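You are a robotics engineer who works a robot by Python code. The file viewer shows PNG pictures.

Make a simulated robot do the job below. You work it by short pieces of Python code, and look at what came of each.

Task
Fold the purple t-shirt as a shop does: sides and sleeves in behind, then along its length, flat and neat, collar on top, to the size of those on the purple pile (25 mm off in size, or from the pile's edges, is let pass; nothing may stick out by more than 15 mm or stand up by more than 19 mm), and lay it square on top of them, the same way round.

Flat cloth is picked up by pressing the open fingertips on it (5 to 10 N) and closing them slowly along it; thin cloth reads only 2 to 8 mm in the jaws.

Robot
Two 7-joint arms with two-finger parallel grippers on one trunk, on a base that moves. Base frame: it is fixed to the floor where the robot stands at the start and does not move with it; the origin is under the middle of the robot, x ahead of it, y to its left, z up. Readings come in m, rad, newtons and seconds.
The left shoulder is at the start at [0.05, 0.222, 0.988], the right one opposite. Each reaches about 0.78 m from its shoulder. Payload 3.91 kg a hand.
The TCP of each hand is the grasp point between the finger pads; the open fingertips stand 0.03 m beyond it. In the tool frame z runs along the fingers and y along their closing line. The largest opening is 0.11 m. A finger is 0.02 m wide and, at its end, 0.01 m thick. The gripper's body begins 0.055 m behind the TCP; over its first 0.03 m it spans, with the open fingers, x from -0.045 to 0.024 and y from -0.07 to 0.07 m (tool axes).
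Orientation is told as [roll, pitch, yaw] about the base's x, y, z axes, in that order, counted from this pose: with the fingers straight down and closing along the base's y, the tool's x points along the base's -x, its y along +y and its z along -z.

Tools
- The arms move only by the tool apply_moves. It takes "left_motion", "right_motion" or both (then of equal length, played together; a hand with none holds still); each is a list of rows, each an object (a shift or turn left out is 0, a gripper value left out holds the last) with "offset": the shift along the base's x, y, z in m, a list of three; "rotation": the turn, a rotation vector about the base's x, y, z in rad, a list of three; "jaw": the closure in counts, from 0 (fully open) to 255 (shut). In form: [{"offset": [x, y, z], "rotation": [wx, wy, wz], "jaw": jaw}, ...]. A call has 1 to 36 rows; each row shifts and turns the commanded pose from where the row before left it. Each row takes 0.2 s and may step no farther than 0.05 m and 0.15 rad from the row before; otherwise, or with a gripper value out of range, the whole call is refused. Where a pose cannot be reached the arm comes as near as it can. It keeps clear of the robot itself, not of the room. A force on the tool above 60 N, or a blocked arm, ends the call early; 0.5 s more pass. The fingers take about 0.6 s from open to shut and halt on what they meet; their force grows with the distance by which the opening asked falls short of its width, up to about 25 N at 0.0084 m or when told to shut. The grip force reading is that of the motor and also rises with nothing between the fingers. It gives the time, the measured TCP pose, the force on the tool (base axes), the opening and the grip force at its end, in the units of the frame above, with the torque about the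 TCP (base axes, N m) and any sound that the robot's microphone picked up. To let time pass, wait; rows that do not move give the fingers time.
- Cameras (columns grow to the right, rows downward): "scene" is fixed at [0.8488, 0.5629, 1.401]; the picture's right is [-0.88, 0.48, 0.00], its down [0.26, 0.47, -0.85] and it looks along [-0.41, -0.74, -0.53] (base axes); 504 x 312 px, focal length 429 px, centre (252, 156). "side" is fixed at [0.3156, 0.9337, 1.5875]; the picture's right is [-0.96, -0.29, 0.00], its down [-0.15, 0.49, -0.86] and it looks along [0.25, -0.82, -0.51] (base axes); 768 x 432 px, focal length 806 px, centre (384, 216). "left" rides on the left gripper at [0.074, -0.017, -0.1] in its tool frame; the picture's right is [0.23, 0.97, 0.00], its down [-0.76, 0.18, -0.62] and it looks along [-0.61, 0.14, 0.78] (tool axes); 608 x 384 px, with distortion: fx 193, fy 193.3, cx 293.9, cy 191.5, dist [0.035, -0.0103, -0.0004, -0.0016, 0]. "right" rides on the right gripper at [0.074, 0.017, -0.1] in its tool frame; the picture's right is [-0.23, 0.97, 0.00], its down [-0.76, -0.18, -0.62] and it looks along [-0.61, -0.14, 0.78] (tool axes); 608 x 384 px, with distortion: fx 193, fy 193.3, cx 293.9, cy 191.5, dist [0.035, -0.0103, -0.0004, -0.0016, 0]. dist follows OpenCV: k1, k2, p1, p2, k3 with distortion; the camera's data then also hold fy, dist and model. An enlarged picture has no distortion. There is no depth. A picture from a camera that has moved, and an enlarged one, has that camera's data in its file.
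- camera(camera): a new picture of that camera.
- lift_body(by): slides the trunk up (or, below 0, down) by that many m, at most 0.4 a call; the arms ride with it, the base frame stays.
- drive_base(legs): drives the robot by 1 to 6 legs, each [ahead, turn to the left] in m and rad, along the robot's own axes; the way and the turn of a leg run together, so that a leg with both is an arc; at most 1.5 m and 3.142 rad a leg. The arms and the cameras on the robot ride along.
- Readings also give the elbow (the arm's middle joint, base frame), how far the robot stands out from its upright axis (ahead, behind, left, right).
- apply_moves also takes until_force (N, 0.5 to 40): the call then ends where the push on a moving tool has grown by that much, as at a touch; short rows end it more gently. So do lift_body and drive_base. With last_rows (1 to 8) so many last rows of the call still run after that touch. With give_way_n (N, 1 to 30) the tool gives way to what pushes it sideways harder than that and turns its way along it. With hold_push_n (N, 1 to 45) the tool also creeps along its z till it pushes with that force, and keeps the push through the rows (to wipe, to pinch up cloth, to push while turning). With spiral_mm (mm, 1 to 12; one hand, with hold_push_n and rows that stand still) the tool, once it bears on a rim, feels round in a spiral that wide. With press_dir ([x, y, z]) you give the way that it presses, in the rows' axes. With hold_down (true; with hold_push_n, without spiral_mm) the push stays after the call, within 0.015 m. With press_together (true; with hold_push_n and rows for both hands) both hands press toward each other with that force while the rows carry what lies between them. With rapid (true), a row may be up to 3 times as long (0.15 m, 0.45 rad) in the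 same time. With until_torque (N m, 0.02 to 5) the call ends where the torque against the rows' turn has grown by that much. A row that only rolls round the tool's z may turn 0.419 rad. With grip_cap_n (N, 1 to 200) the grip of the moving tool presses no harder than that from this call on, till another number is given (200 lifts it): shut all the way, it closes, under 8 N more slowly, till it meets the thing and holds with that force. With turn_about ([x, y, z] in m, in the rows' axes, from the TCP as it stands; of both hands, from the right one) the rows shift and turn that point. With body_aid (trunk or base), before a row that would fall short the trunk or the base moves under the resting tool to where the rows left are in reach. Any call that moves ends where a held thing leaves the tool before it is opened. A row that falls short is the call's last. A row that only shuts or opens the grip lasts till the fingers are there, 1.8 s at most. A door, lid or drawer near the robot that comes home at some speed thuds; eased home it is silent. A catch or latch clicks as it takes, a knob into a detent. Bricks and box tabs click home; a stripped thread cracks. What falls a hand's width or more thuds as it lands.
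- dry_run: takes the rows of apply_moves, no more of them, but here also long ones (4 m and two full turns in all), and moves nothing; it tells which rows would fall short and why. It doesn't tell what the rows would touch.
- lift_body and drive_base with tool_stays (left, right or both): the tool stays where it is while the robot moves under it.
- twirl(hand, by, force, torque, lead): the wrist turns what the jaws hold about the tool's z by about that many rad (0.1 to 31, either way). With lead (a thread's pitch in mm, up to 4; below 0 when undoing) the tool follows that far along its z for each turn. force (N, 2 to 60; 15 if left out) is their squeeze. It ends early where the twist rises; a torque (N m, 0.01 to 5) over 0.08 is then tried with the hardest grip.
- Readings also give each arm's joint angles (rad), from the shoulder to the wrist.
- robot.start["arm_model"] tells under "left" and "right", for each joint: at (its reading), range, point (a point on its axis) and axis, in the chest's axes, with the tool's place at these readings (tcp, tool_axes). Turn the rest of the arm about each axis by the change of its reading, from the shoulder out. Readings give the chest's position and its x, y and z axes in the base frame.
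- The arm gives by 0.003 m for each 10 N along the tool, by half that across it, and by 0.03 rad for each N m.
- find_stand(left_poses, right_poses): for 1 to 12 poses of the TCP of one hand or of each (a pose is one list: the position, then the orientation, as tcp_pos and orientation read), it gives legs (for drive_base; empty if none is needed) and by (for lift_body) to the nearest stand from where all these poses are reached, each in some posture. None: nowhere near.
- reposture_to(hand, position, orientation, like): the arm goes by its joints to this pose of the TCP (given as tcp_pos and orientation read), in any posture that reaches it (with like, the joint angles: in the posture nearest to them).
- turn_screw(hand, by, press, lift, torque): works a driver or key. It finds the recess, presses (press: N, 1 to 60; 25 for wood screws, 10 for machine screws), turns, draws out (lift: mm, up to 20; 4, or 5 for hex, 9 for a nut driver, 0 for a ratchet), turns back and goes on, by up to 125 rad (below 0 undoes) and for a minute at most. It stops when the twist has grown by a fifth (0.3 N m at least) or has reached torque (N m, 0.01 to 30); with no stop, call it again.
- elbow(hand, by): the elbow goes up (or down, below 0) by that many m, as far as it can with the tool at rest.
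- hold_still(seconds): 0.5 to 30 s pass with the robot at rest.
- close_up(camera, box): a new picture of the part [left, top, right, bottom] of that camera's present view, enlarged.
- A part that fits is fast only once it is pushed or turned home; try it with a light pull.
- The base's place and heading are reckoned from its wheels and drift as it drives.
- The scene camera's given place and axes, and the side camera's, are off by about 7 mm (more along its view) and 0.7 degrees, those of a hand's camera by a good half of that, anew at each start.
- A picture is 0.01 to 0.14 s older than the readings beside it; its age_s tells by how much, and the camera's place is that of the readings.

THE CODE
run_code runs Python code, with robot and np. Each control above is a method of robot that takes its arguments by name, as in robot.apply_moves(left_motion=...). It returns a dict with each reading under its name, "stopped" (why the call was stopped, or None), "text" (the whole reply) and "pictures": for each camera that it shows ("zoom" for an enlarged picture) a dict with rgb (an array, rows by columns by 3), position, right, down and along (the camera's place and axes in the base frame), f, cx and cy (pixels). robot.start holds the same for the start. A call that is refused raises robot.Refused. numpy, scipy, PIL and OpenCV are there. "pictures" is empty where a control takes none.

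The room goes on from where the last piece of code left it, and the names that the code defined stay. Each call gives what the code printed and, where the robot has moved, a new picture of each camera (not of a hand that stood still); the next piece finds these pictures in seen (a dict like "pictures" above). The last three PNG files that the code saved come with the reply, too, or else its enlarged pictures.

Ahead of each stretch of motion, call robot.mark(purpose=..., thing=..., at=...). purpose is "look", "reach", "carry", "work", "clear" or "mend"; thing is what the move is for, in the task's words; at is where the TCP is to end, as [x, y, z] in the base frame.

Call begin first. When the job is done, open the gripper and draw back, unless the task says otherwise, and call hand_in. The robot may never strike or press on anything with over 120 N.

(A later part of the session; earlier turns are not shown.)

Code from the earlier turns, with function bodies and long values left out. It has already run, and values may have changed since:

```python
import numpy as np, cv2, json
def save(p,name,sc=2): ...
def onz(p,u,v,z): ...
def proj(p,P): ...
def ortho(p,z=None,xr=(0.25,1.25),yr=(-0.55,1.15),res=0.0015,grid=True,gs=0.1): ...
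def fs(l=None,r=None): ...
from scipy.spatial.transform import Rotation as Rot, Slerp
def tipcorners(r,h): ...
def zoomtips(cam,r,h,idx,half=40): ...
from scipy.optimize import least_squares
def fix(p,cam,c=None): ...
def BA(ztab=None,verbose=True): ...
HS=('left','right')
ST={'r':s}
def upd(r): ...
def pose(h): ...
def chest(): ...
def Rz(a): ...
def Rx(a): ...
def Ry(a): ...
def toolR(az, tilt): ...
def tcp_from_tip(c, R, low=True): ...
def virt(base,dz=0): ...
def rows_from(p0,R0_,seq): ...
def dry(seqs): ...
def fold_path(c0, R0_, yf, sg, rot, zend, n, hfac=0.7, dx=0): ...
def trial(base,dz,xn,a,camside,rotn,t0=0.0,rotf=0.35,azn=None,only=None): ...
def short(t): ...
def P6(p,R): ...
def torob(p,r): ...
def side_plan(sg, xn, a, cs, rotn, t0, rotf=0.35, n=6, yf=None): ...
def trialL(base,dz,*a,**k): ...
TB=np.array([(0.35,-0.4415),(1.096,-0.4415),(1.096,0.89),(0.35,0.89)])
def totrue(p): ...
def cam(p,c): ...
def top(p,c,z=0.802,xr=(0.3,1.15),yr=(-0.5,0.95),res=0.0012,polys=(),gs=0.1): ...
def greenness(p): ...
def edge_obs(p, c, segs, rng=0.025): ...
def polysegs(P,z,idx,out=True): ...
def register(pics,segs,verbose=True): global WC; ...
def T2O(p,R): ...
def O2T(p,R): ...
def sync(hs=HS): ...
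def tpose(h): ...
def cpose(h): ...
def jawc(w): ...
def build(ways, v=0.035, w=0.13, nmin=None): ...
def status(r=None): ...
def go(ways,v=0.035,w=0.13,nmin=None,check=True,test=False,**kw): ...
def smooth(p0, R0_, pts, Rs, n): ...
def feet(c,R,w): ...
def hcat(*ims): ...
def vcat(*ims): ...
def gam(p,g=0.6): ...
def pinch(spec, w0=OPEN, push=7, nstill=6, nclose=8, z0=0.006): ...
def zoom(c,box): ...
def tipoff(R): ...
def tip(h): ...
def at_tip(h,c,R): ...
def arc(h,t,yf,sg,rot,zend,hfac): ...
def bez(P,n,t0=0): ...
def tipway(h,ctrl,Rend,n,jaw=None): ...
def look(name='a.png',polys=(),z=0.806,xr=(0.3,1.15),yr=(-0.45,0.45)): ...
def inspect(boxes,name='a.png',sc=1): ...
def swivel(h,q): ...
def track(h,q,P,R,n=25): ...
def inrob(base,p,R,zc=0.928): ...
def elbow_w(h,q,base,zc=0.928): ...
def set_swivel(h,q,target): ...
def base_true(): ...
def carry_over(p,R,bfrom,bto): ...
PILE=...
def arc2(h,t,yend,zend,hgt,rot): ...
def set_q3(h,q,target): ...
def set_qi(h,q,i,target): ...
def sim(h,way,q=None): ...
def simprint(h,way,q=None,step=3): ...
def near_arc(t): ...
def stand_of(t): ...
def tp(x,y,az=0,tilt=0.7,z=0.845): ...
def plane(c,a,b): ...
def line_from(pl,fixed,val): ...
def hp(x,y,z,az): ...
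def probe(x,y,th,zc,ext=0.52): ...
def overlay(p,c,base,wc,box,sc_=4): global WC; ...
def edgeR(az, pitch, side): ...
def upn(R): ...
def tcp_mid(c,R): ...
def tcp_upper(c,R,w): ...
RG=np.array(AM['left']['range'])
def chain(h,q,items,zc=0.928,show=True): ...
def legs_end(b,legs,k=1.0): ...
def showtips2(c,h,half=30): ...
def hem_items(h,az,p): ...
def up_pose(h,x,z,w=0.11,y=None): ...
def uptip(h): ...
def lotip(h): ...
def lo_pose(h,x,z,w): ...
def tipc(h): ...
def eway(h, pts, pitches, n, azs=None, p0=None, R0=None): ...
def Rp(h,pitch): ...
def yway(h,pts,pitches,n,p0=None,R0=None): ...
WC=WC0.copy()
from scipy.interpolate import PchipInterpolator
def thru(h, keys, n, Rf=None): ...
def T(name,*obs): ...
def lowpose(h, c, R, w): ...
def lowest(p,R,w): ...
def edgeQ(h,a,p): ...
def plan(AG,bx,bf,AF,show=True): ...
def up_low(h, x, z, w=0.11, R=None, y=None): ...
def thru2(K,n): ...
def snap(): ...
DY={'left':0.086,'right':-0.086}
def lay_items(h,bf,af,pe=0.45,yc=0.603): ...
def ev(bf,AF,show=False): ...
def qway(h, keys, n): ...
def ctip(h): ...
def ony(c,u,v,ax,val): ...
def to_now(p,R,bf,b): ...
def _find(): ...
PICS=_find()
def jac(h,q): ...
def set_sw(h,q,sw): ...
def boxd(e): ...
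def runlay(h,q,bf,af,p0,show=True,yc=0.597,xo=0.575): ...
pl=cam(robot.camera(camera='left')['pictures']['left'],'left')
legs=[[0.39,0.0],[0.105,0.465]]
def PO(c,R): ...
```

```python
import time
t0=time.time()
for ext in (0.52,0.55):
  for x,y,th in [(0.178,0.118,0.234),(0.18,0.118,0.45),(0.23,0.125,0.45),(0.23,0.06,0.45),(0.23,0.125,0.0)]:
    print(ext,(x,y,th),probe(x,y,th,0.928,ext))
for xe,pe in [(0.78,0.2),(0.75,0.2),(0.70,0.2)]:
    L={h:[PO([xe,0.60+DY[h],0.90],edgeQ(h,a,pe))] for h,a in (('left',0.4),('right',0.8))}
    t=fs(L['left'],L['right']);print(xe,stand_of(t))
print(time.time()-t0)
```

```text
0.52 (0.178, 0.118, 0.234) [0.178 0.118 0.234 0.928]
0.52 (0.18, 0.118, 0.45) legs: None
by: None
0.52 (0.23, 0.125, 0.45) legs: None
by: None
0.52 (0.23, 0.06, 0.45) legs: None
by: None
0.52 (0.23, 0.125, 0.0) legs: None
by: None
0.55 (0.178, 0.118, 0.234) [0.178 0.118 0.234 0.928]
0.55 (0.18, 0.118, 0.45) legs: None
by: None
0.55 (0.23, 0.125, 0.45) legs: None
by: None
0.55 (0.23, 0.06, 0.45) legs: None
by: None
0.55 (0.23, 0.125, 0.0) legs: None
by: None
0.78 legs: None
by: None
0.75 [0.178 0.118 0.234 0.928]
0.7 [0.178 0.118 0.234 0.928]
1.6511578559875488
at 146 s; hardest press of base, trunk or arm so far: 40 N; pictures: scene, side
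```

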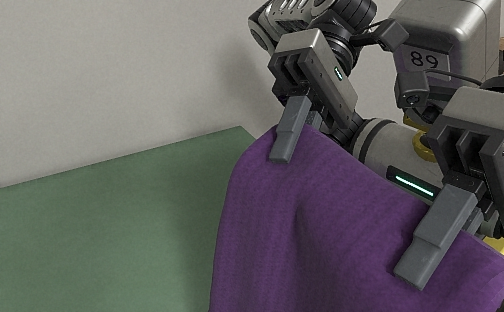

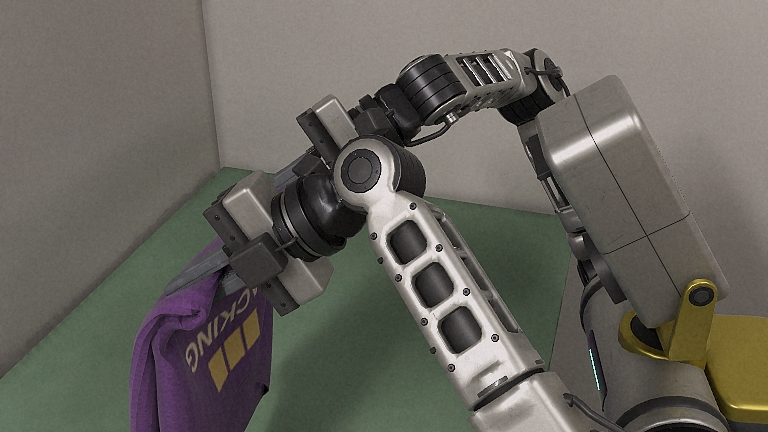

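```python
for th in (0.0,0.25,0.45,0.7):
    for y in (0.12,0.08,0.04,0.0,-0.05):
        o=[]
        for x in (0.08,0.14,0.18,0.22,0.26):
            s=probe(x,y,th,0.928,0.53);o.append('None' if isinstance(s,str) else '(%.2f %.2f %.2f %.2f)'%tuple(s))
        print(th,y,o)
```

```text
0.0 0.12 ['(0.18 0.12 0.23 0.93)', '(0.18 0.12 0.23 0.93)', 'None', 'None', 'None']
0.0 0.08 ['(0.20 0.04 0.23 0.93)', 'None', 'None', 'None', 'None']
0.0 0.04 ['(0.20 0.04 -0.03 0.93)', '(0.20 0.04 -0.03 0.93)', '(0.20 0.04 -0.03 0.93)', 'None', 'None']
0.0 0.0 ['(0.21 -0.03 -0.03 0.93)', '(0.21 -0.03 -0.03 0.93)', '(0.21 -0.03 -0.03 0.93)', 'None', 'None']
0.0 -0.05 ['(0.21 -0.03 -0.03 0.93)', '(0.21 -0.03 -0.03 0.93)', '(0.21 -0.03 -0.03 0.93)', '(0.21 -0.03 -0.03 0.93)', 'None']
0.25 0.12 ['(0.18 0.12 0.23 0.93)', '(0.18 0.12 0.23 0.93)', '(0.18 0.12 0.23 0.93)', 'None', 'None']
0.25 0.08 ['(0.18 0.12 0.23 0.93)', '(0.18 0.12 0.23 0.93)', 'None', 'None', 'None']
0.25 0.04 ['(0.20 0.04 0.23 0.93)', '(0.20 0.04 0.23 0.93)', '(0.20 0.04 0.23 0.93)', '(0.20 0.04 0.23 0.93)', 'None']
0.25 0.0 ['(0.20 0.04 0.23 0.93)', '(0.20 0.04 0.23 0.93)', 'None', 'None', 'None']
0.25 -0.05 ['(0.14 -0.04 0.23 0.93)', '(0.21 -0.03 -0.03 0.93)', '(0.21 -0.03 -0.03 0.93)', 'None', 'None']
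0.45 0.12 ['None', 'None', 'None', 'None', 'None']
0.45 0.08 ['(0.18 0.12 0.23 0.93)', '(0.18 0.12 0.23 0.93)', 'None', 'None', 'None']
0.45 0.04 ['(0.18 0.12 0.23 0.93)', 'None', 'None', 'None', 'None']
0.45 0.0 ['(0.20 0.04 0.23 0.93)', '(0.20 0.04 0.23 0.93)', 'None', 'None', 'None']
0.45 -0.05 ['(0.20 0.04 0.23 0.93)', '(0.14 -0.04 0.50 0.93)', 'None', 'None', 'None']
0.7 0.12 ['None', 'None', 'None', 'None', 'None']
0.7 0.08 ['(0.10 0.10 0.76 0.93)', 'None', 'None', 'None', 'None']
0.7 0.04 ['(0.10 0.10 0.76 0.93)', 'None', 'None', 'None', 'None']
0.7 0.0 ['(0.12 0.03 0.76 0.93)', 'None', 'None', 'None', 'None']
0.7 -0.05 ['(0.12 0.03 0.76 0.93)', '(0.14 -0.04 0.76 0.93)', 'None', 'None', 'None']
at 146 s; hardest press of base, trunk or arm so far: 40 N; pictures: scene, side
```

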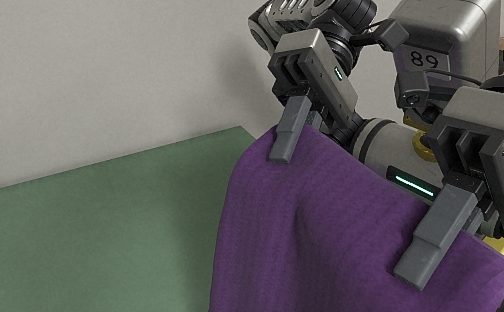

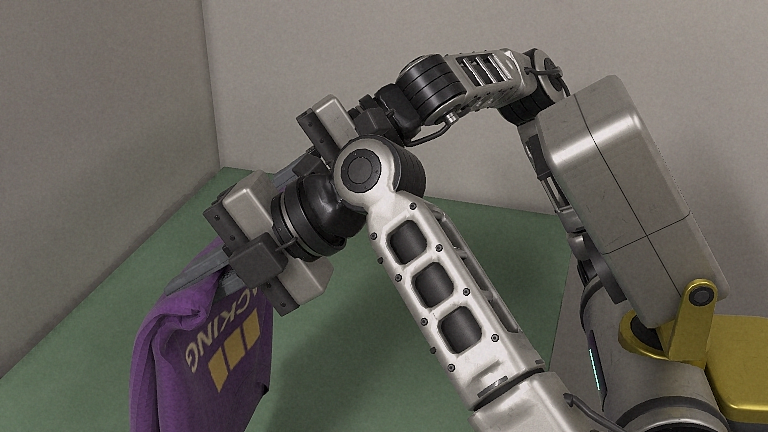

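```python
b,zc=base_true()
legs=[[-0.12,-0.29],[0.175,0.0],[0.0,0.49]]
E=legs_end(b,legs,0.97);print(E[19].round(3),E[39].round(3),E[-1].round(3),'least leg distance after leg 1',np.hypot(E[20:,0]-0.195,E[20:,1]-0.417).min().round(3))
el=np.array(ST['r']['left_elbow']);rel=Rz(-b[2])[:2,:2]@(el[:2]-b[:2]+[0,-0.007]);print('box',min(boxd(Rz(e[2])[:2,:2]@rel+e[:2]) for e in E))
robot.mark(purpose='mend',thing='way of the base to the purple pile',at=[0.64,0.33,1.175])
r=upd(robot.drive_base(legs=legs));sync();status();print(base_true())
for h in HS: print(h,tipc(h).round(4))
```

```text
[ 0.058  0.098 -0.034] [ 0.233  0.092 -0.034] [0.233 0.092 0.441] least leg distance after leg 1 0.324
box 0.146970433020022
t 150.4 stopped None chest [0.239, 0.0974, 0.9278]
left tcp [0.6056 0.5085 1.1765] err [0. 0. 0.] 0.0 F [-0.6, -1.9, -2.8] w 0.0086 25.0 elbow [0.248, 0.529, 1.13] q [2.512, 0.632, -1.709, 1.4, -1.581, 1.429, -0.942]
right tcp [0.6489 0.3333 1.1736] err [0. 0. 0.] 0.0 F [1.1, 1.8, -0.1] w 0.0108 22.7 elbow [0.542, -0.069, 1.18] q [2.628, 0.274, -1.817, 1.403, -1.311, 1.025, -0.372]
['hardest press of base, trunk or arm so far: 40 N', 'stops so far: 3']
(array([0.23704937, 0.09237353, 0.47303009]), np.float64(0.9278))
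left [0.6273 0.5204 1.1595]
right [0.6654 0.3536 1.1589]
at 151 s; hardest press of base, trunk or arm so far: 40 N; pictures: scene, right, left, side
```

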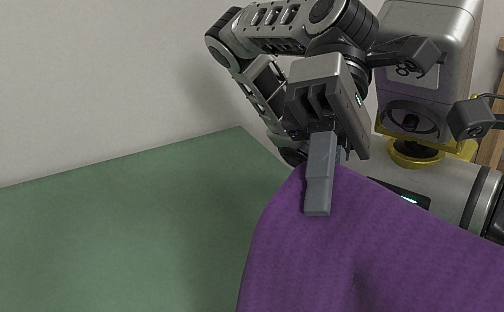

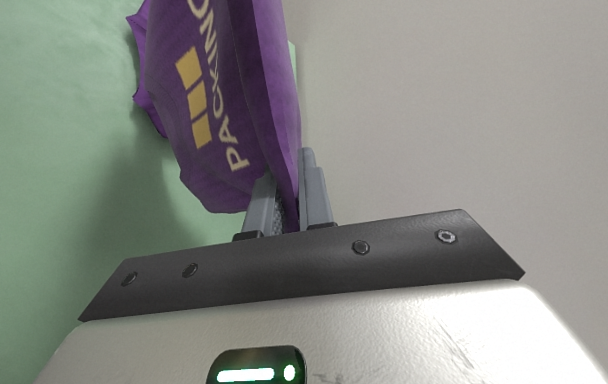

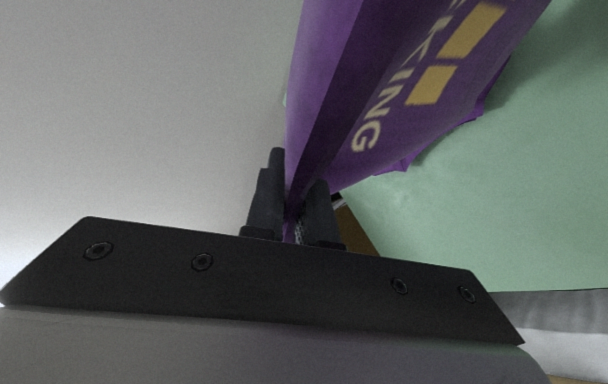

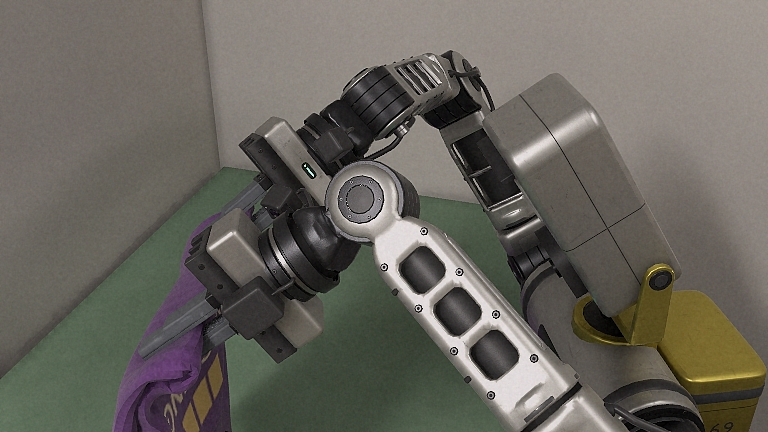

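```python
zz=[showtips2(c,h,25) for c,h in (('scene','right'),('side','left'),('side','right'))]
save(vcat(hcat(zz[0][1],zz[1][1]),zz[2][1]),'a.png',1)
pl=robot.camera(camera='left')['pictures']['left'];pr=robot.camera(camera='right')['pictures']['right']
save(hcat(top(pl,'left',0.822,(0.3,0.8),(0.25,0.95),0.001,(PILE,),0.05),top(pr,'right',0.822,(0.3,0.8),(0.25,0.95),0.001,(PILE,),0.05)),'b.png',1)
```

```text
at 158 s; hardest press of base, trunk or arm so far: 40 N; pictures: a.png, b.png
```

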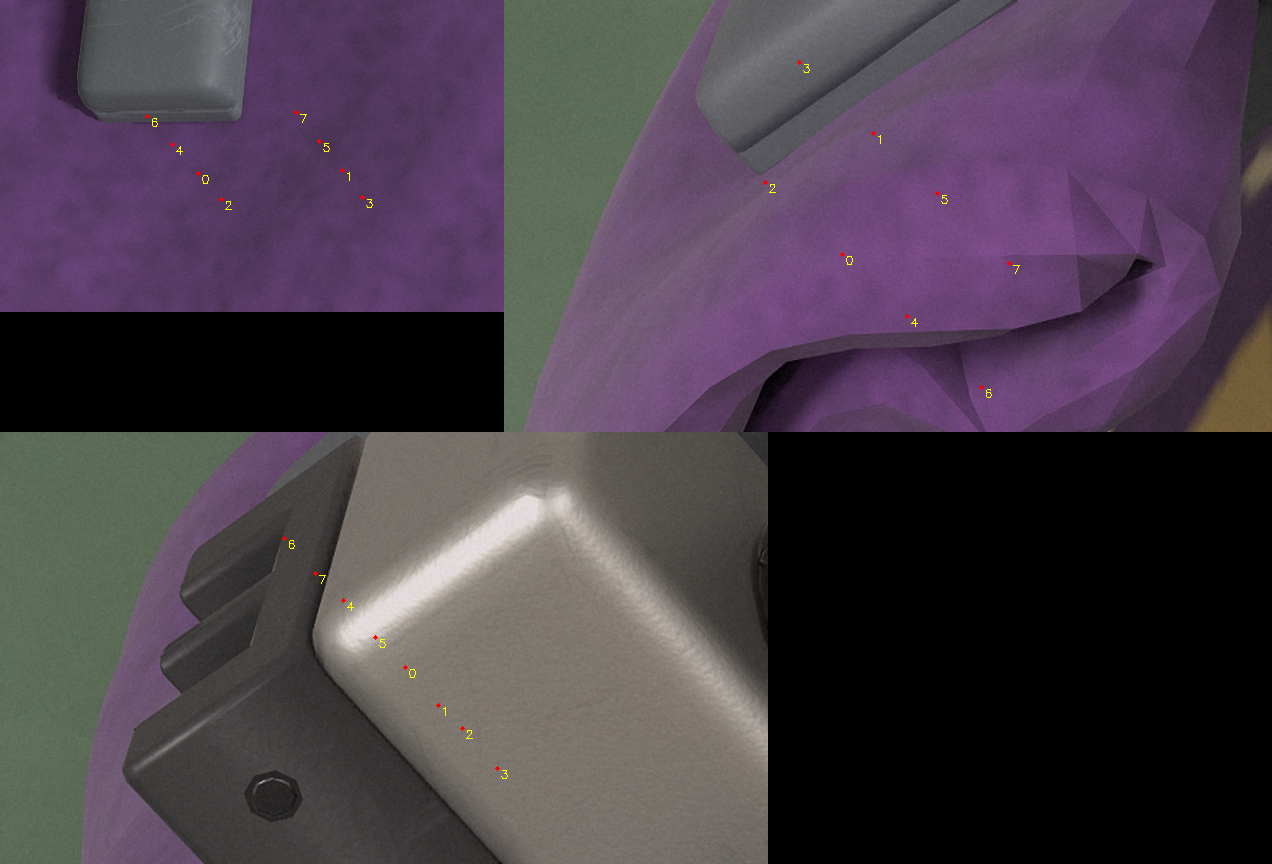

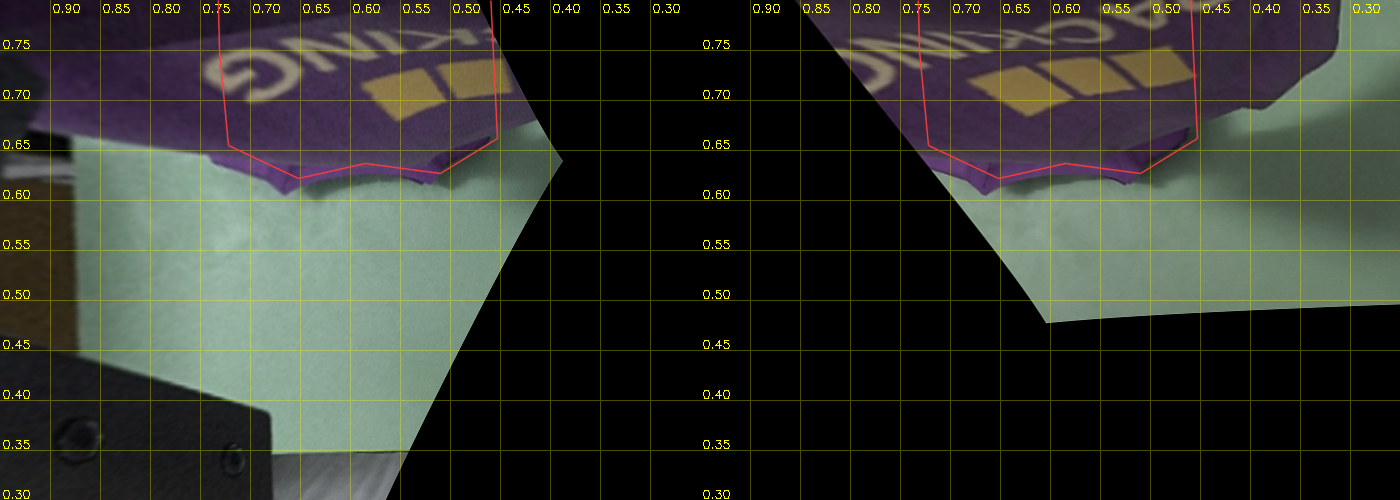

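```python
WCold=WC.copy()
CR=tipcorners(ST['r'],'right');CL=tipcorners(ST['r'],'left')
csc=cam(zz[0][0],'scene');csd=cam(zz[1][0],'side')
def back(p): return Rz(-WCold[2])[:2,:2]@(np.array(p)-WCold[:2])
obsP=[(back((0.607,0.665)),(0.622,0.652)),(back((0.616,0.525)),(0.627,0.51))]
def f(w):
    Tm=lambda P:P@Rz(w[2]).T+[w[0],w[1],0]
    r1=(proj(csc,Tm(CR[[4,5]])).mean(0)-[169,121])/7.3/1.5
    r2=(proj(csd,Tm(CL[[0,2]]))-[[258,174],[193,100]]).mean(0)/11/1.5
    r3=[(Rz(w[2])[:2,:2]@a+w[:2]-np.array(t))*1000/3 for a,t in obsP]
    r4=[((Rz(w[2])[:2,:2]@back((0.338,0.6))+w[:2])[0]-0.35)*1000/4]
    return np.r_[r1,r2,np.ravel(r3),r4,(w[2]-WCold[2]+0.02)/0.02]
o=least_squares(f,WCold);print(o.x.round(4),o.fun.round(1));WC=o.x.copy();print(base_true())
for h in HS: print(h,tipc(h).round(4))
zz=[showtips2(c,h,25) for c,h in (('scene','right'),('side','left'))]
save(hcat(zz[0][1],zz[1][1]),'a.png',1)
save(hcat(top(pl,'left',0.822,(0.3,0.8),(0.25,0.95),0.001,(PILE,TB),0.05),top(pr,'right',0.822,(0.3,0.8),(0.25,0.95),0.001,(PILE,),0.05)),'b.png',1)
```

```text
[-0.0041  0.0008 -0.0169] [-0.9 -0.6  1.  -0.5  0.1  1.4  0.1  2.   0.4 -0.4]
(array([0.2365019 , 0.09418207, 0.44520377]), np.float64(0.9277999999999998))
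left [0.6385 0.5111 1.1595]
right [0.6719 0.3434 1.1589]
at 163 s; hardest press of base, trunk or arm so far: 40 N; pictures: a.png, b.png
```

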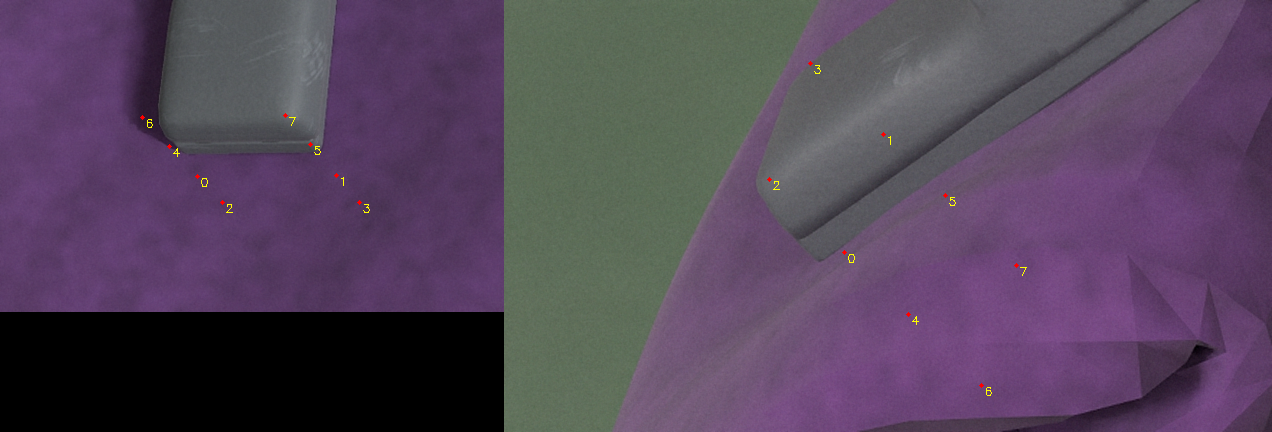

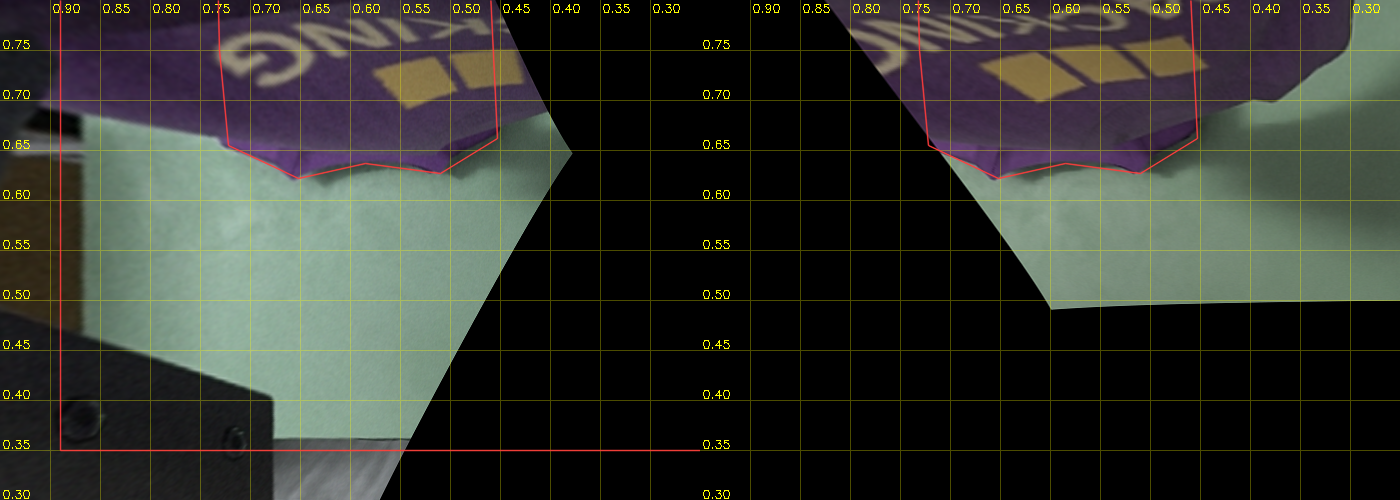

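```python
b,zc=base_true()
def boxd(e):
    a=np.array([0.167,0.645]);b_=np.array([-0.15,0.595]);c=np.array([0.167,1.04]);p=np.array(e[:2]);o=[]
    for u,v in((a,b_),(a,c)):
        t=np.clip((p-u)@(v-u)/((v-u)@(v-u)),0,1);o.append(np.linalg.norm(p-u-t*(v-u)))
    return min(o)
LAY=[(0.553,1.145,0.66),(0.58,1.108,0.66),(0.62,1.08,0.65),(0.675,1.05,0.62),(0.725,1.02,0.58),(0.79,0.968,0.48),(0.835,0.925,0.40),(0.852,0.90,0.36)]
def yc(x): return 0.599+(x-0.6)*0.025
def runlay(h,q,af):
    for i,(x,z,pt) in enumerate(LAY+[(0.875,0.95,0.15)]):
        R=edgeQ(h,af,pt);q,e=track(h,q,*inrob(b,tcp_mid([x-DY[h]*0.025,yc(x)+DY[h],z],R),R,zc),n=15);el=elbow_w(h,q,b,zc);m=np.minimum(q-RG[:,0],RG[:,1]-q)
        if i in(0,1,3,5,7,8): print('   %.3f'%x,q.round(2),'e%.3f marg %.2f'%(e,m.min()),el.round(3),'sw %d'%swivel(h,q),'box %.3f'%boxd(el) if h=='left' else '')
q0={h:np.array(ST['r'][h+'_joint angles']) for h in HS}
for sw in (None,-15,-30):
    q=q0['left'] if sw is None else set_sw('left',q0['left'],sw);print('left start',elbow_w('left',q,b,zc).round(3));runlay('left',q,0.36)
for af in (0.72,0.8):
    print('right',af);runlay('right',q0['right'],af)
```

```text
left start [0.253 0.525 1.13 ]
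   0.553 [ 2.5   0.99 -1.71  1.28 -1.54  1.41 -1.54] e0.000 marg 0.47 [0.183 0.578 1.07 ] sw -16 box 0.069
   0.580 [ 2.42  1.01 -1.74  1.36 -1.57  1.31 -1.48] e0.000 marg 0.54 [0.188 0.585 1.058] sw -12 box 0.064
   0.675 [ 2.23  0.87 -1.78  1.26 -1.64  1.05 -1.39] e0.000 marg 0.74 [0.244 0.582 1.05 ] sw 0 box 0.099
   0.790 [ 1.95  0.65 -1.82  1.02 -1.76  0.67 -1.25] e0.000 marg 0.75 [0.324 0.566 1.015] sw 8 box 0.176
   0.852 [ 1.74  0.48 -1.82  0.76 -1.85  0.38 -1.16] e0.000 marg 0.72 [0.378 0.541 0.97 ] sw 12 box 0.235
   0.875 [ 1.73  0.4  -1.78  0.61 -1.96  0.21 -1.02] e0.000 marg 0.58 [0.395 0.525 0.967] sw 10 box 0.258
left start [0.305 0.542 1.082]
   0.553 [ 2.15  0.96 -1.14  1.28 -1.81  1.61 -1.57] e0.000 marg 0.39 [0.222 0.592 1.036] sw -36 box 0.076
   0.580 [ 2.05  0.98 -1.16  1.36 -1.82  1.52 -1.51] e0.000 marg 0.49 [0.224 0.598 1.018] sw -30 box 0.074
   0.675 [ 1.89  0.85 -1.22  1.26 -1.92  1.27 -1.44] e0.000 marg 0.74 [0.272 0.592 1.   ] sw -21 box 0.117
   0.790 [ 1.69  0.65 -1.27  1.02 -2.07  0.87 -1.36] e0.000 marg 0.79 [0.338 0.571 0.962] sw -16 box 0.186
   0.852 [ 1.55  0.47 -1.28  0.76 -2.15  0.55 -1.33] e0.000 marg 0.71 [0.381 0.541 0.927] sw -15 box 0.238
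   0.875 [ 1.56  0.39 -1.23  0.61 -2.19  0.35 -1.29] e0.000 marg 0.58 [0.399 0.525 0.933] sw -18 box 0.261
left start [0.341 0.537 1.054]
   0.553 [ 1.96  0.88 -0.8   1.28 -2.    1.75 -1.61] e0.000 marg 0.26 [0.254 0.593 1.016] sw -49 box 0.101
   0.580 [ 1.84  0.9  -0.8   1.36 -2.01  1.66 -1.56] e0.000 marg 0.35 [0.256 0.599 0.994] sw -44 box 0.100
   0.675 [ 1.7   0.78 -0.87  1.26 -2.12  1.41 -1.51] e0.000 marg 0.59 [0.298 0.589 0.969] sw -36 box 0.143
   0.790 [ 1.53  0.58 -0.92  1.02 -2.27  0.99 -1.46] e0.000 marg 0.59 [0.354 0.563 0.93 ] sw -33 box 0.204
   0.852 [ 1.43  0.42 -0.93  0.76 -2.34  0.64 -1.46] e0.000 marg 0.52 [0.39  0.532 0.901] sw -33 box 0.249
   0.875 [ 1.47  0.34 -0.88  0.61 -2.34  0.42 -1.47] e0.000 marg 0.52 [0.406 0.517 0.913] sw -37 box 0.271
right 0.72
   0.553 [ 2.5  -0.37 -1.57  0.81 -1.55  1.2  -0.13] e0.001 marg 0.03 [0.468 0.099 1.144] sw 43 
   0.580 [ 2.44 -0.3  -1.64  0.96 -1.61  1.13 -0.04] e0.000 marg 0.10 [0.495 0.091 1.138] sw 42 
   0.675 [ 2.27 -0.21 -1.78  1.02 -1.74  0.95 -0.04] e0.000 marg 0.20 [0.544 0.084 1.109] sw 37 
   0.790 [ 2.04 -0.17 -1.98  0.92 -1.99  0.68 -0.02] e0.000 marg 0.23 [0.584 0.091 1.052] sw 36 
   0.852 [ 1.84 -0.21 -2.11  0.73 -2.26  0.5   0.1 ] e0.000 marg 0.19 [0.595 0.107 0.995] sw 37 
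   0.875 [ 1.85 -0.25 -2.16  0.6  -2.42  0.44  0.13] e0.000 marg 0.15 [0.588 0.116 0.995] sw 40 
right 0.8
   0.553 [ 2.61 -0.31 -1.78  0.93 -1.33  0.99 -0.1 ] e0.000 marg 0.09 [0.46  0.076 1.165] sw 57 
   0.580 [ 2.57 -0.26 -1.85  1.07 -1.39  0.89 -0.  ] e0.000 marg 0.14 [0.479 0.069 1.162] sw 57 
   0.675 [ 2.4  -0.2  -2.02  1.1  -1.53  0.7   0.01] e0.000 marg 0.21 [0.526 0.07  1.135] sw 53 
   0.790 [ 2.16 -0.2  -2.25  0.97 -1.84  0.44  0.12] e0.000 marg 0.20 [0.568 0.088 1.079] sw 54 
   0.852 [ 1.92 -0.22 -2.35  0.77 -2.25  0.33  0.34] e0.000 marg 0.18 [0.59  0.106 1.013] sw 51 
   0.875 [ 1.91 -0.25 -2.36  0.64 -2.46  0.31  0.37] e0.000 marg 0.15 [0.587 0.111 1.009] sw 52
at 163 s; hardest press of base, trunk or arm so far: 40 N; pictures: none, as the robot has not moved
```

```python
AF={'left':0.34,'right':0.77}
robot.mark(purpose='carry',thing='folded purple t-shirt to the purple pile',at=[0.54,0.49,1.165])
r=upd(robot.elbow(hand='left',by=-0.085));status()
def lp(h,x,z,pt,dy=0.0): return np.array([x-DY[h]*0.025,yc(x)+DY[h]+dy,z]),edgeQ(h,AF[h],pt)
ways={}
for h in HS:
    c,R1=lp(h,0.556,1.147,0.66);c0=ctip(h)
    W=smooth(c0,cpose(h)[1],[c0*0.4+c*0.6+[-0.02,0.0,0.012],c],[R1],14)
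    ways[h]=[(tcp_mid(c_,R_),R_) for c_,R_ in W];print(h,c.round(3));simprint(h,ways[h],step=4)
print([round(boxd(s[2]),3) for s in sim('left',ways['left'])])
go(ways,test=True)
```

```text
t 165.4 stopped None chest [0.239, 0.0973, 0.9282]
left tcp [0.6163 0.4999 1.1765] err [-0.2  0.   0. ] 0.0 F [-0.3, -0.3, -3.2] w 0.0086 24.8 elbow [0.347, 0.539, 1.046] q [1.969, 0.482, -0.81, 1.401, -2.192, 1.902, -1.096]
right tcp [0.6549 0.324  1.1734] err [ 0.   0.4 -0.2] 0.002 F [0.8, 2.3, 0.6] w 0.0108 21.8 elbow [0.543, -0.069, 1.18] q [2.628, 0.274, -1.817, 1.405, -1.312, 1.025, -0.37]
['hardest press of base, trunk or arm so far: 40 N', 'stops so far: 3']
left [0.554 0.684 1.147]
   [ 1.96  0.55 -0.79  1.42 -2.17  1.9  -1.16] e0.0000 elbow [0.338 0.547 1.041] sw -38 rob [0.29 0.37 0.11]
   [ 1.94  0.68 -0.74  1.4  -2.11  1.88 -1.33] e0.0000 elbow [0.305 0.57  1.029] sw -45 rob [0.27 0.4  0.1 ]
   [ 1.93  0.78 -0.71  1.33 -2.08  1.83 -1.51] e0.0000 elbow [0.28  0.584 1.019] sw -51 rob [0.25 0.42 0.09]
   [ 1.92  0.83 -0.7   1.25 -2.06  1.79 -1.65] e0.0000 elbow [0.267 0.59  1.014] sw -54 rob [0.24 0.43 0.09]
right [0.558 0.512 1.147]
   [ 2.64  0.19 -1.81  1.37 -1.31  1.02 -0.31] e0.0000 elbow [ 0.526 -0.056  1.185] sw 44 rob [ 0.2  -0.26  0.26]
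   [ 2.65  0.   -1.79  1.23 -1.31  1.03 -0.2 ] e0.0000 elbow [ 0.5   -0.005  1.188] sw 51 rob [ 0.19 -0.2   0.26]
   [ 2.64 -0.19 -1.78  1.05 -1.31  1.03 -0.14] e0.0000 elbow [0.474 0.045 1.179] sw 56 rob [ 0.19 -0.15  0.25]
   [ 2.61 -0.34 -1.78  0.88 -1.31  1.03 -0.13] e0.0000 elbow [0.455 0.083 1.162] sw 57 rob [ 0.19 -0.1   0.23]
[np.float64(0.207), np.float64(0.197), np.float64(0.187), np.float64(0.176), np.float64(0.167), np.float64(0.157), np.float64(0.149), np.float64(0.141), np.float64(0.135), np.float64(0.129), np.float64(0.124), np.float64(0.12), np.float64(0.117), np.float64(0.114)]
14 rows: every row is in reach
at 166 s; hardest press of base, trunk or arm so far: 40 N; pictures: scene, side
```

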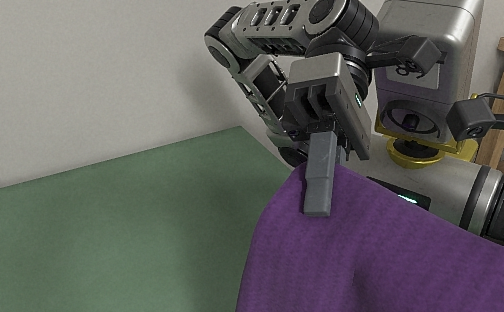

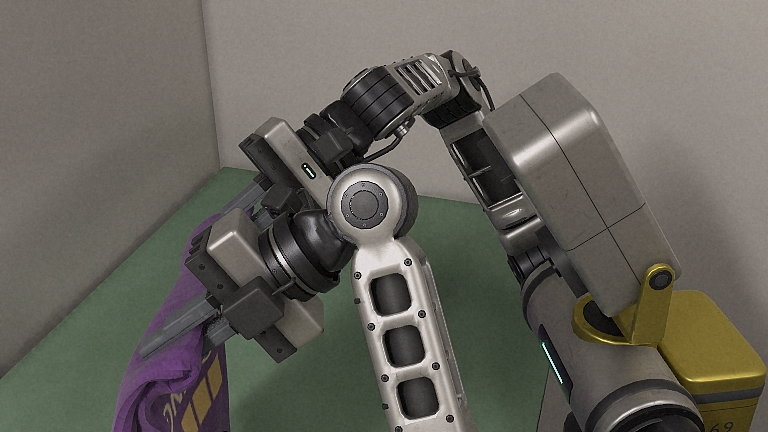

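```python
ways={}
for h in HS:
    c,R1=lp(h,0.56,1.147,0.6);c0=ctip(h)
    W=smooth(c0,cpose(h)[1],[c0*0.4+c*0.6+[-0.02,0.0,0.012],c],[R1],14)
    ways[h]=[(tcp_mid(c_,R_),R_) for c_,R_ in W]
print([(round(boxd(s[2]),3),round(s[0][5],2)) for s in sim('left',ways['left'])])
WA={h:ways[h][:8] for h in HS};WB={h:ways[h][8:] for h in HS}
robot.mark(purpose='carry',thing='folded purple t-shirt to the purple pile',at=[float(x) for x in ways['right'][-1][0]])
r=go(WA)
S=sim('left',WB['left']);print([(round(boxd(s[2]),3),round(s[0][5],2)) for s in S])
if r and not r['stopped'] and min(boxd(s[2]) for s in S)>0.095: r=go(WB)
for h in HS: print(h,tipc(h).round(4))
pl=robot.camera(camera='left')['pictures']['left'];pr=robot.camera(camera='right')['pictures']['right']
save(hcat(top(pl,'left',0.825,(0.4,0.8),(0.3,0.9),0.0009,(PILE,),0.05),top(pr,'right',0.825,(0.4,0.8),(0.3,0.9),0.0009,(PILE,),0.05)),'b.png',1)
```

```text
[(np.float64(0.206), np.float64(1.9)), (np.float64(0.196), np.float64(1.89)), (np.float64(0.186), np.float64(1.89)), (np.float64(0.175), np.float64(1.88)), (np.float64(0.165), np.float64(1.87)), (np.float64(0.156), np.float64(1.86)), (np.float64(0.147), np.float64(1.84)), (np.float64(0.139), np.float64(1.83)), (np.float64(0.131), np.float64(1.81)), (np.float64(0.125), np.float64(1.79)), (np.float64(0.12), np.float64(1.78)), (np.float64(0.115), np.float64(1.76)), (np.float64(0.112), np.float64(1.75)), (np.float64(0.109), np.float64(1.73))]
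t 168.4 stopped None chest [0.2391, 0.0973, 0.9276]
left tcp [0.5552 0.6093 1.174 ] err [ 0.  -0.   0.1] 0.007 F [-0.8, -4.7, -2.9] w 0.0086 25.2 elbow [0.26, 0.588, 1.032] q [2.023, 0.822, -0.909, 1.395, -1.955, 1.733, -1.354]
right tcp [0.5761 0.4295 1.1703] err [ 0.4  0.6 -0.2] 0.004 F [1.2, 2.8, -0.5] w 0.0108 21.5 elbow [0.52, 0.037, 1.166] q [2.512, -0.079, -1.592, 1.159, -1.562, 1.152, -0.145]
["left joints allow a turn about the tool's z of: [1.571, -4.538]", "right joints allow a turn about the tool's z of: [3.142, -2.793]", 'hardest press of base, trunk or arm so far: 40 N', 'stops so far: 3']
[(np.float64(0.109), np.float64(1.72)), (np.float64(0.103), np.float64(1.7)), (np.float64(0.098), np.float64(1.69)), (np.float64(0.094), np.float64(1.67)), (np.float64(0.091), np.float64(1.66)), (np.float64(0.089), np.float64(1.64))]
left [0.578  0.6196 1.1575]
right [0.5935 0.45   1.1571]
at 170 s; hardest press of base, trunk or arm so far: 40 N; pictures: scene, right, left, side, b.png
```

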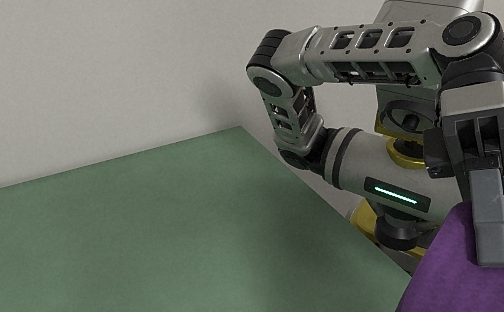

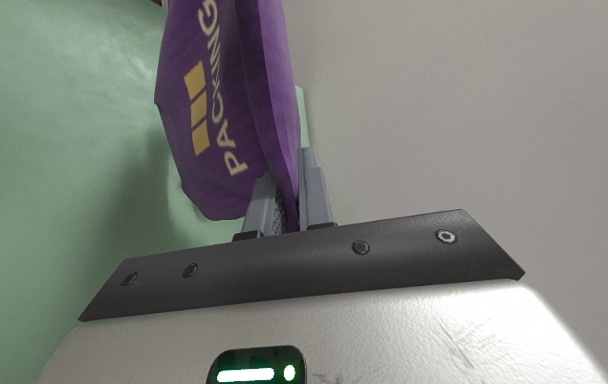

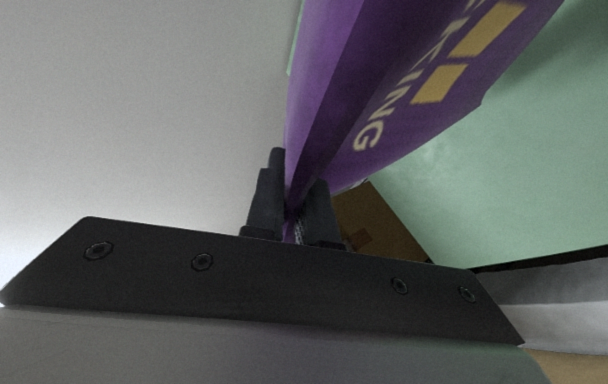

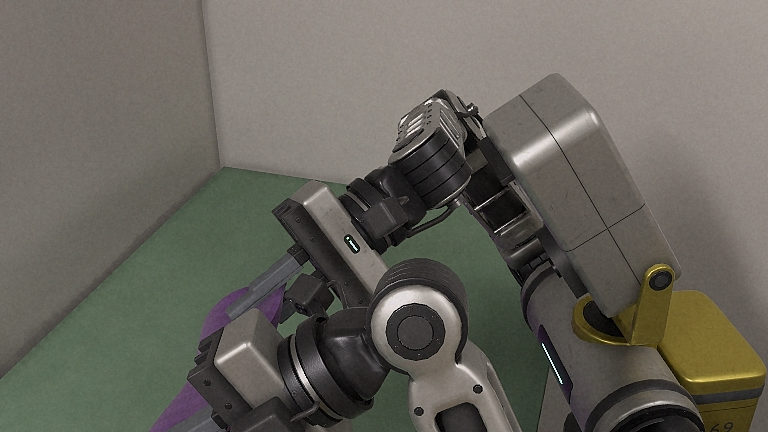

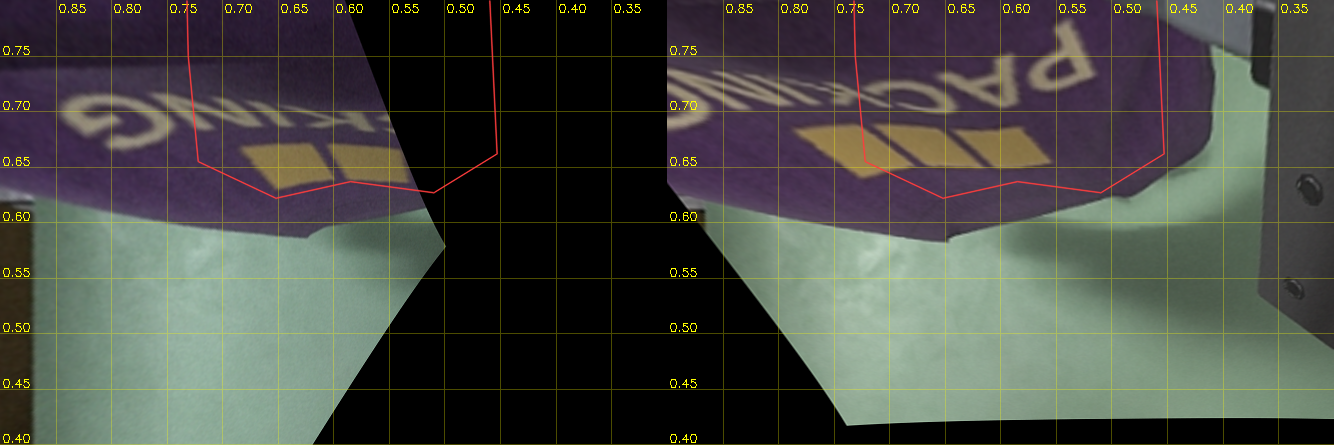

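```python
Zs=inspect([('left',[420,50,540,150]),('right',[120,50,260,240])],'a.png')
```

```text
at 170 s; hardest press of base, trunk or arm so far: 40 N; pictures: a.png
```

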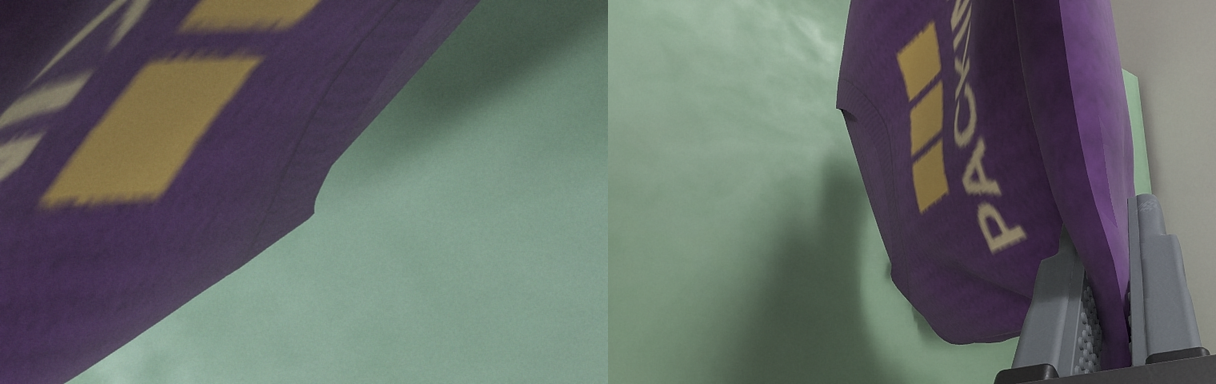

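```python
lf,rt=Zs
T('neck L',(lf,314,213),(rt,836-608,108))
T('box L outer-top(fold side)',(lf,42,207),(rt,934-608,22))
T('box L outer-bottom(collar side)',(lf,162,199),(rt,897-608,57))
T('box L inner collar side',(lf,262,58),(rt,909-608,103))
for z in (0.88,0.90,0.92): print(z,'neck R',onz(rt,892-608,275,z).round(3),'shoulder R',onz(rt,945-608,342,z).round(3))
ZPc=PICS['ZP'];print(ZPc.keys())
im=ortho(ZPc,0.838,(0.58,1.02),(0.40,0.80),0.0006) if False else None
```

```text
neck L (array([0.56494747, 0.59961295, 0.91222723]), [array([-0.7, -1.2]), array([-0.6, -0.2])])
box L outer-top(fold side) (array([0.58031556, 0.58889162, 1.05218353]), [array([-3.6, -4.4]), array([-2.3, -1. ])])
box L outer-bottom(collar side) (array([0.57364904, 0.58699537, 1.01457659]), [array([-2.8, -4. ]), array([-2. , -0.9])])
box L inner collar side (array([0.579286  , 0.55972877, 1.01452487]), [array([-1.5, -1.8]), array([-0.8, -0.3])])
0.88 neck R [0.607 0.477 0.88 ] shoulder R [0.647 0.414 0.88 ]
0.9 neck R [0.6   0.474 0.9  ] shoulder R [0.639 0.415 0.9  ]
0.92 neck R [0.594 0.47  0.92 ] shoulder R [0.63  0.415 0.92 ]
dict_keys(['position', 'right', 'down', 'along', 'f', 'cx', 'cy', 'age_s', 'rgb'])
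at 170 s; hardest press of base, trunk or arm so far: 40 N; pictures: none, as the robot has not moved
```

```python
def yc(x): return 0.593+(x-0.6)*0.035
def lkey(h,x,z,pt,a,sk=0.0,dy=0.0): return (x+np.sign(DY[h])*sk,yc(x)+DY[h]+dy,z,a,pt)
def cur_key(h):
    p,R=cpose(h);c=p+0.03*R[:,2]
    f=lambda v:Rot.from_matrix(edgeQ(h,*v)@R.T).as_rotvec()
    return (*c,*least_squares(f,[0.4,0.6]).x)
def qway2(h,keys,n,ease=0.4):
    # like qway, but starts exactly at the commanded orientation and blends the rest away; both hands share the timing
    K=np.array(keys,float);f=PchipInterpolator(np.linspace(0,1,len(K)),K);R0=cpose(h)[1];d=Rot.from_matrix(R0@edgeQ(h,*K[0,3:]).T).as_rotvec();out=[]
    for t in np.linspace(0,1,n+1)[1:]:
        t=(1-ease)*t+ease*(3*t*t-2*t**3);k=f(t);R=Rot.from_rotvec(d*max(0,1-t*(len(K)-1))).as_matrix()@edgeQ(h,k[3],k[4]);out.append((tcp_mid(k[:3],R),R))
    return out
for aL,pt in ((0.2,0.66),(0.2,0.75),(0.3,0.75)):
    A={'left':aL,'right':0.75};ways={}
    for h in HS:
        K=[cur_key(h),lkey(h,0.574,1.142,pt,A[h],0.006,-0.008),lkey(h,0.595,1.106,pt,A[h],0.006),lkey(h,0.635,1.078,pt-0.02,A[h],0.004),lkey(h,0.675,1.055,pt-0.05,A[h],0.0)]
        ways[h]=qway2(h,K,18)
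    S=sim('left',ways['left']);print(aL,pt,'box',min(boxd(s[2]) for s in S).round(3),'q6',max(s[0][5] for s in S).round(2))
    S=sim('right',ways['right']);print('  right j2',min(s[0][1] for s in S).round(2),'e',max(s[1] for s in S))
    go(ways,test=True)
print(cur_key('left'),cur_key('right'))
```

```text
0.2 0.66 box 0.11 q6 1.72
  right j2 -0.27 e 3.4860721389243366e-05
18 rows: every row is in reach
0.2 0.75 box 0.118 q6 1.76
  right j2 -0.28 e 5.015374682941693e-05
18 rows: every row is in reach
0.3 0.75 box 0.118 q6 1.76
  right j2 -0.28 e 5.015374682941693e-05
18 rows: every row is in reach
(np.float64(0.5780528701173777), np.float64(0.619848661248263), np.float64(1.1574885271527624), np.float64(0.35927649651348903), np.float64(0.6049548639370431)) (np.float64(0.5931485712703269), np.float64(0.44943617342650155), np.float64(1.1572566774367805), np.float64(0.7531336812166766), np.float64(0.6045591975236208))
at 170 s; hardest press of base, trunk or arm so far: 40 N; pictures: scene, side
```

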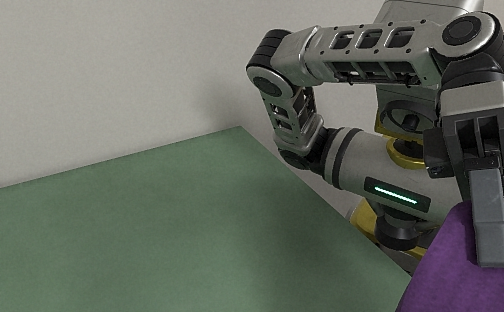

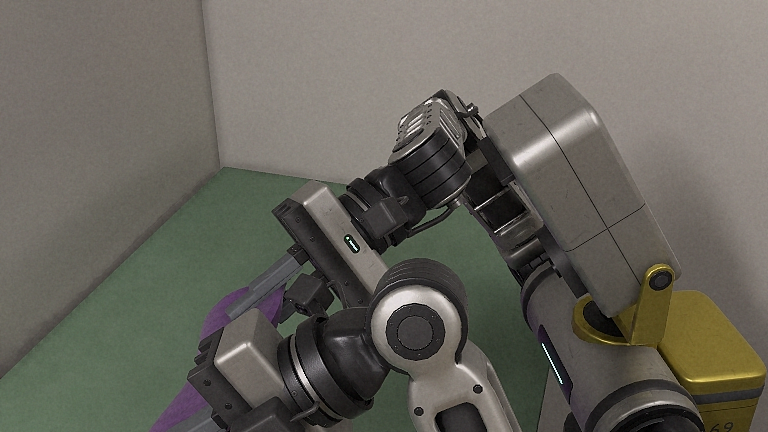

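```python
A={'left':0.2,'right':0.72}
ways={h:qway2(h,[cur_key(h),lkey(h,0.574,1.138,0.66,A[h],0.006)],7,0.6) for h in HS}
robot.mark(purpose='carry',thing='folded purple t-shirt to the purple pile',at=[float(x) for x in ways['right'][-1][0]])
r=go(ways);print('box',boxd(O2T(np.array(r['left_elbow']),np.eye(3))[0]))
time.sleep(1.0)
Zs=inspect([('left',[330,0,580,220]),('right',[100,0,300,260])],'a.png')
for h in HS: print(h,tipc(h).round(4))
```

```text
t 171.9 stopped None chest [0.239, 0.0974, 0.9276]
left tcp [0.5563 0.6725 1.1562] err [-0.5  0.3  0.2] 0.006 F [-1.3, -6.0, -2.7] w 0.0086 25.3 elbow [0.257, 0.59, 1.026] q [1.997, 0.838, -0.876, 1.108, -1.843, 1.674, -1.691]
right tcp [0.5502 0.4873 1.1508] err [-0.  1. -1.] 0.007 F [1.0, 2.7, -1.2] w 0.0108 21.7 elbow [0.481, 0.099, 1.145] q [2.487, -0.332, -1.599, 0.871, -1.555, 1.178, -0.113]
["left joints allow a turn about the tool's z of: [1.222, -4.887]", "right joints allow a turn about the tool's z of: [2.967, -2.793]", 'hardest press of base, trunk or arm so far: 40 N', 'stops so far: 3']
box 0.11230851003687642
left [0.5796 0.6783 1.1381]
right [0.568  0.5071 1.1369]
at 173 s; hardest press of base, trunk or arm so far: 40 N; pictures: scene, right, left, side, a.png
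```

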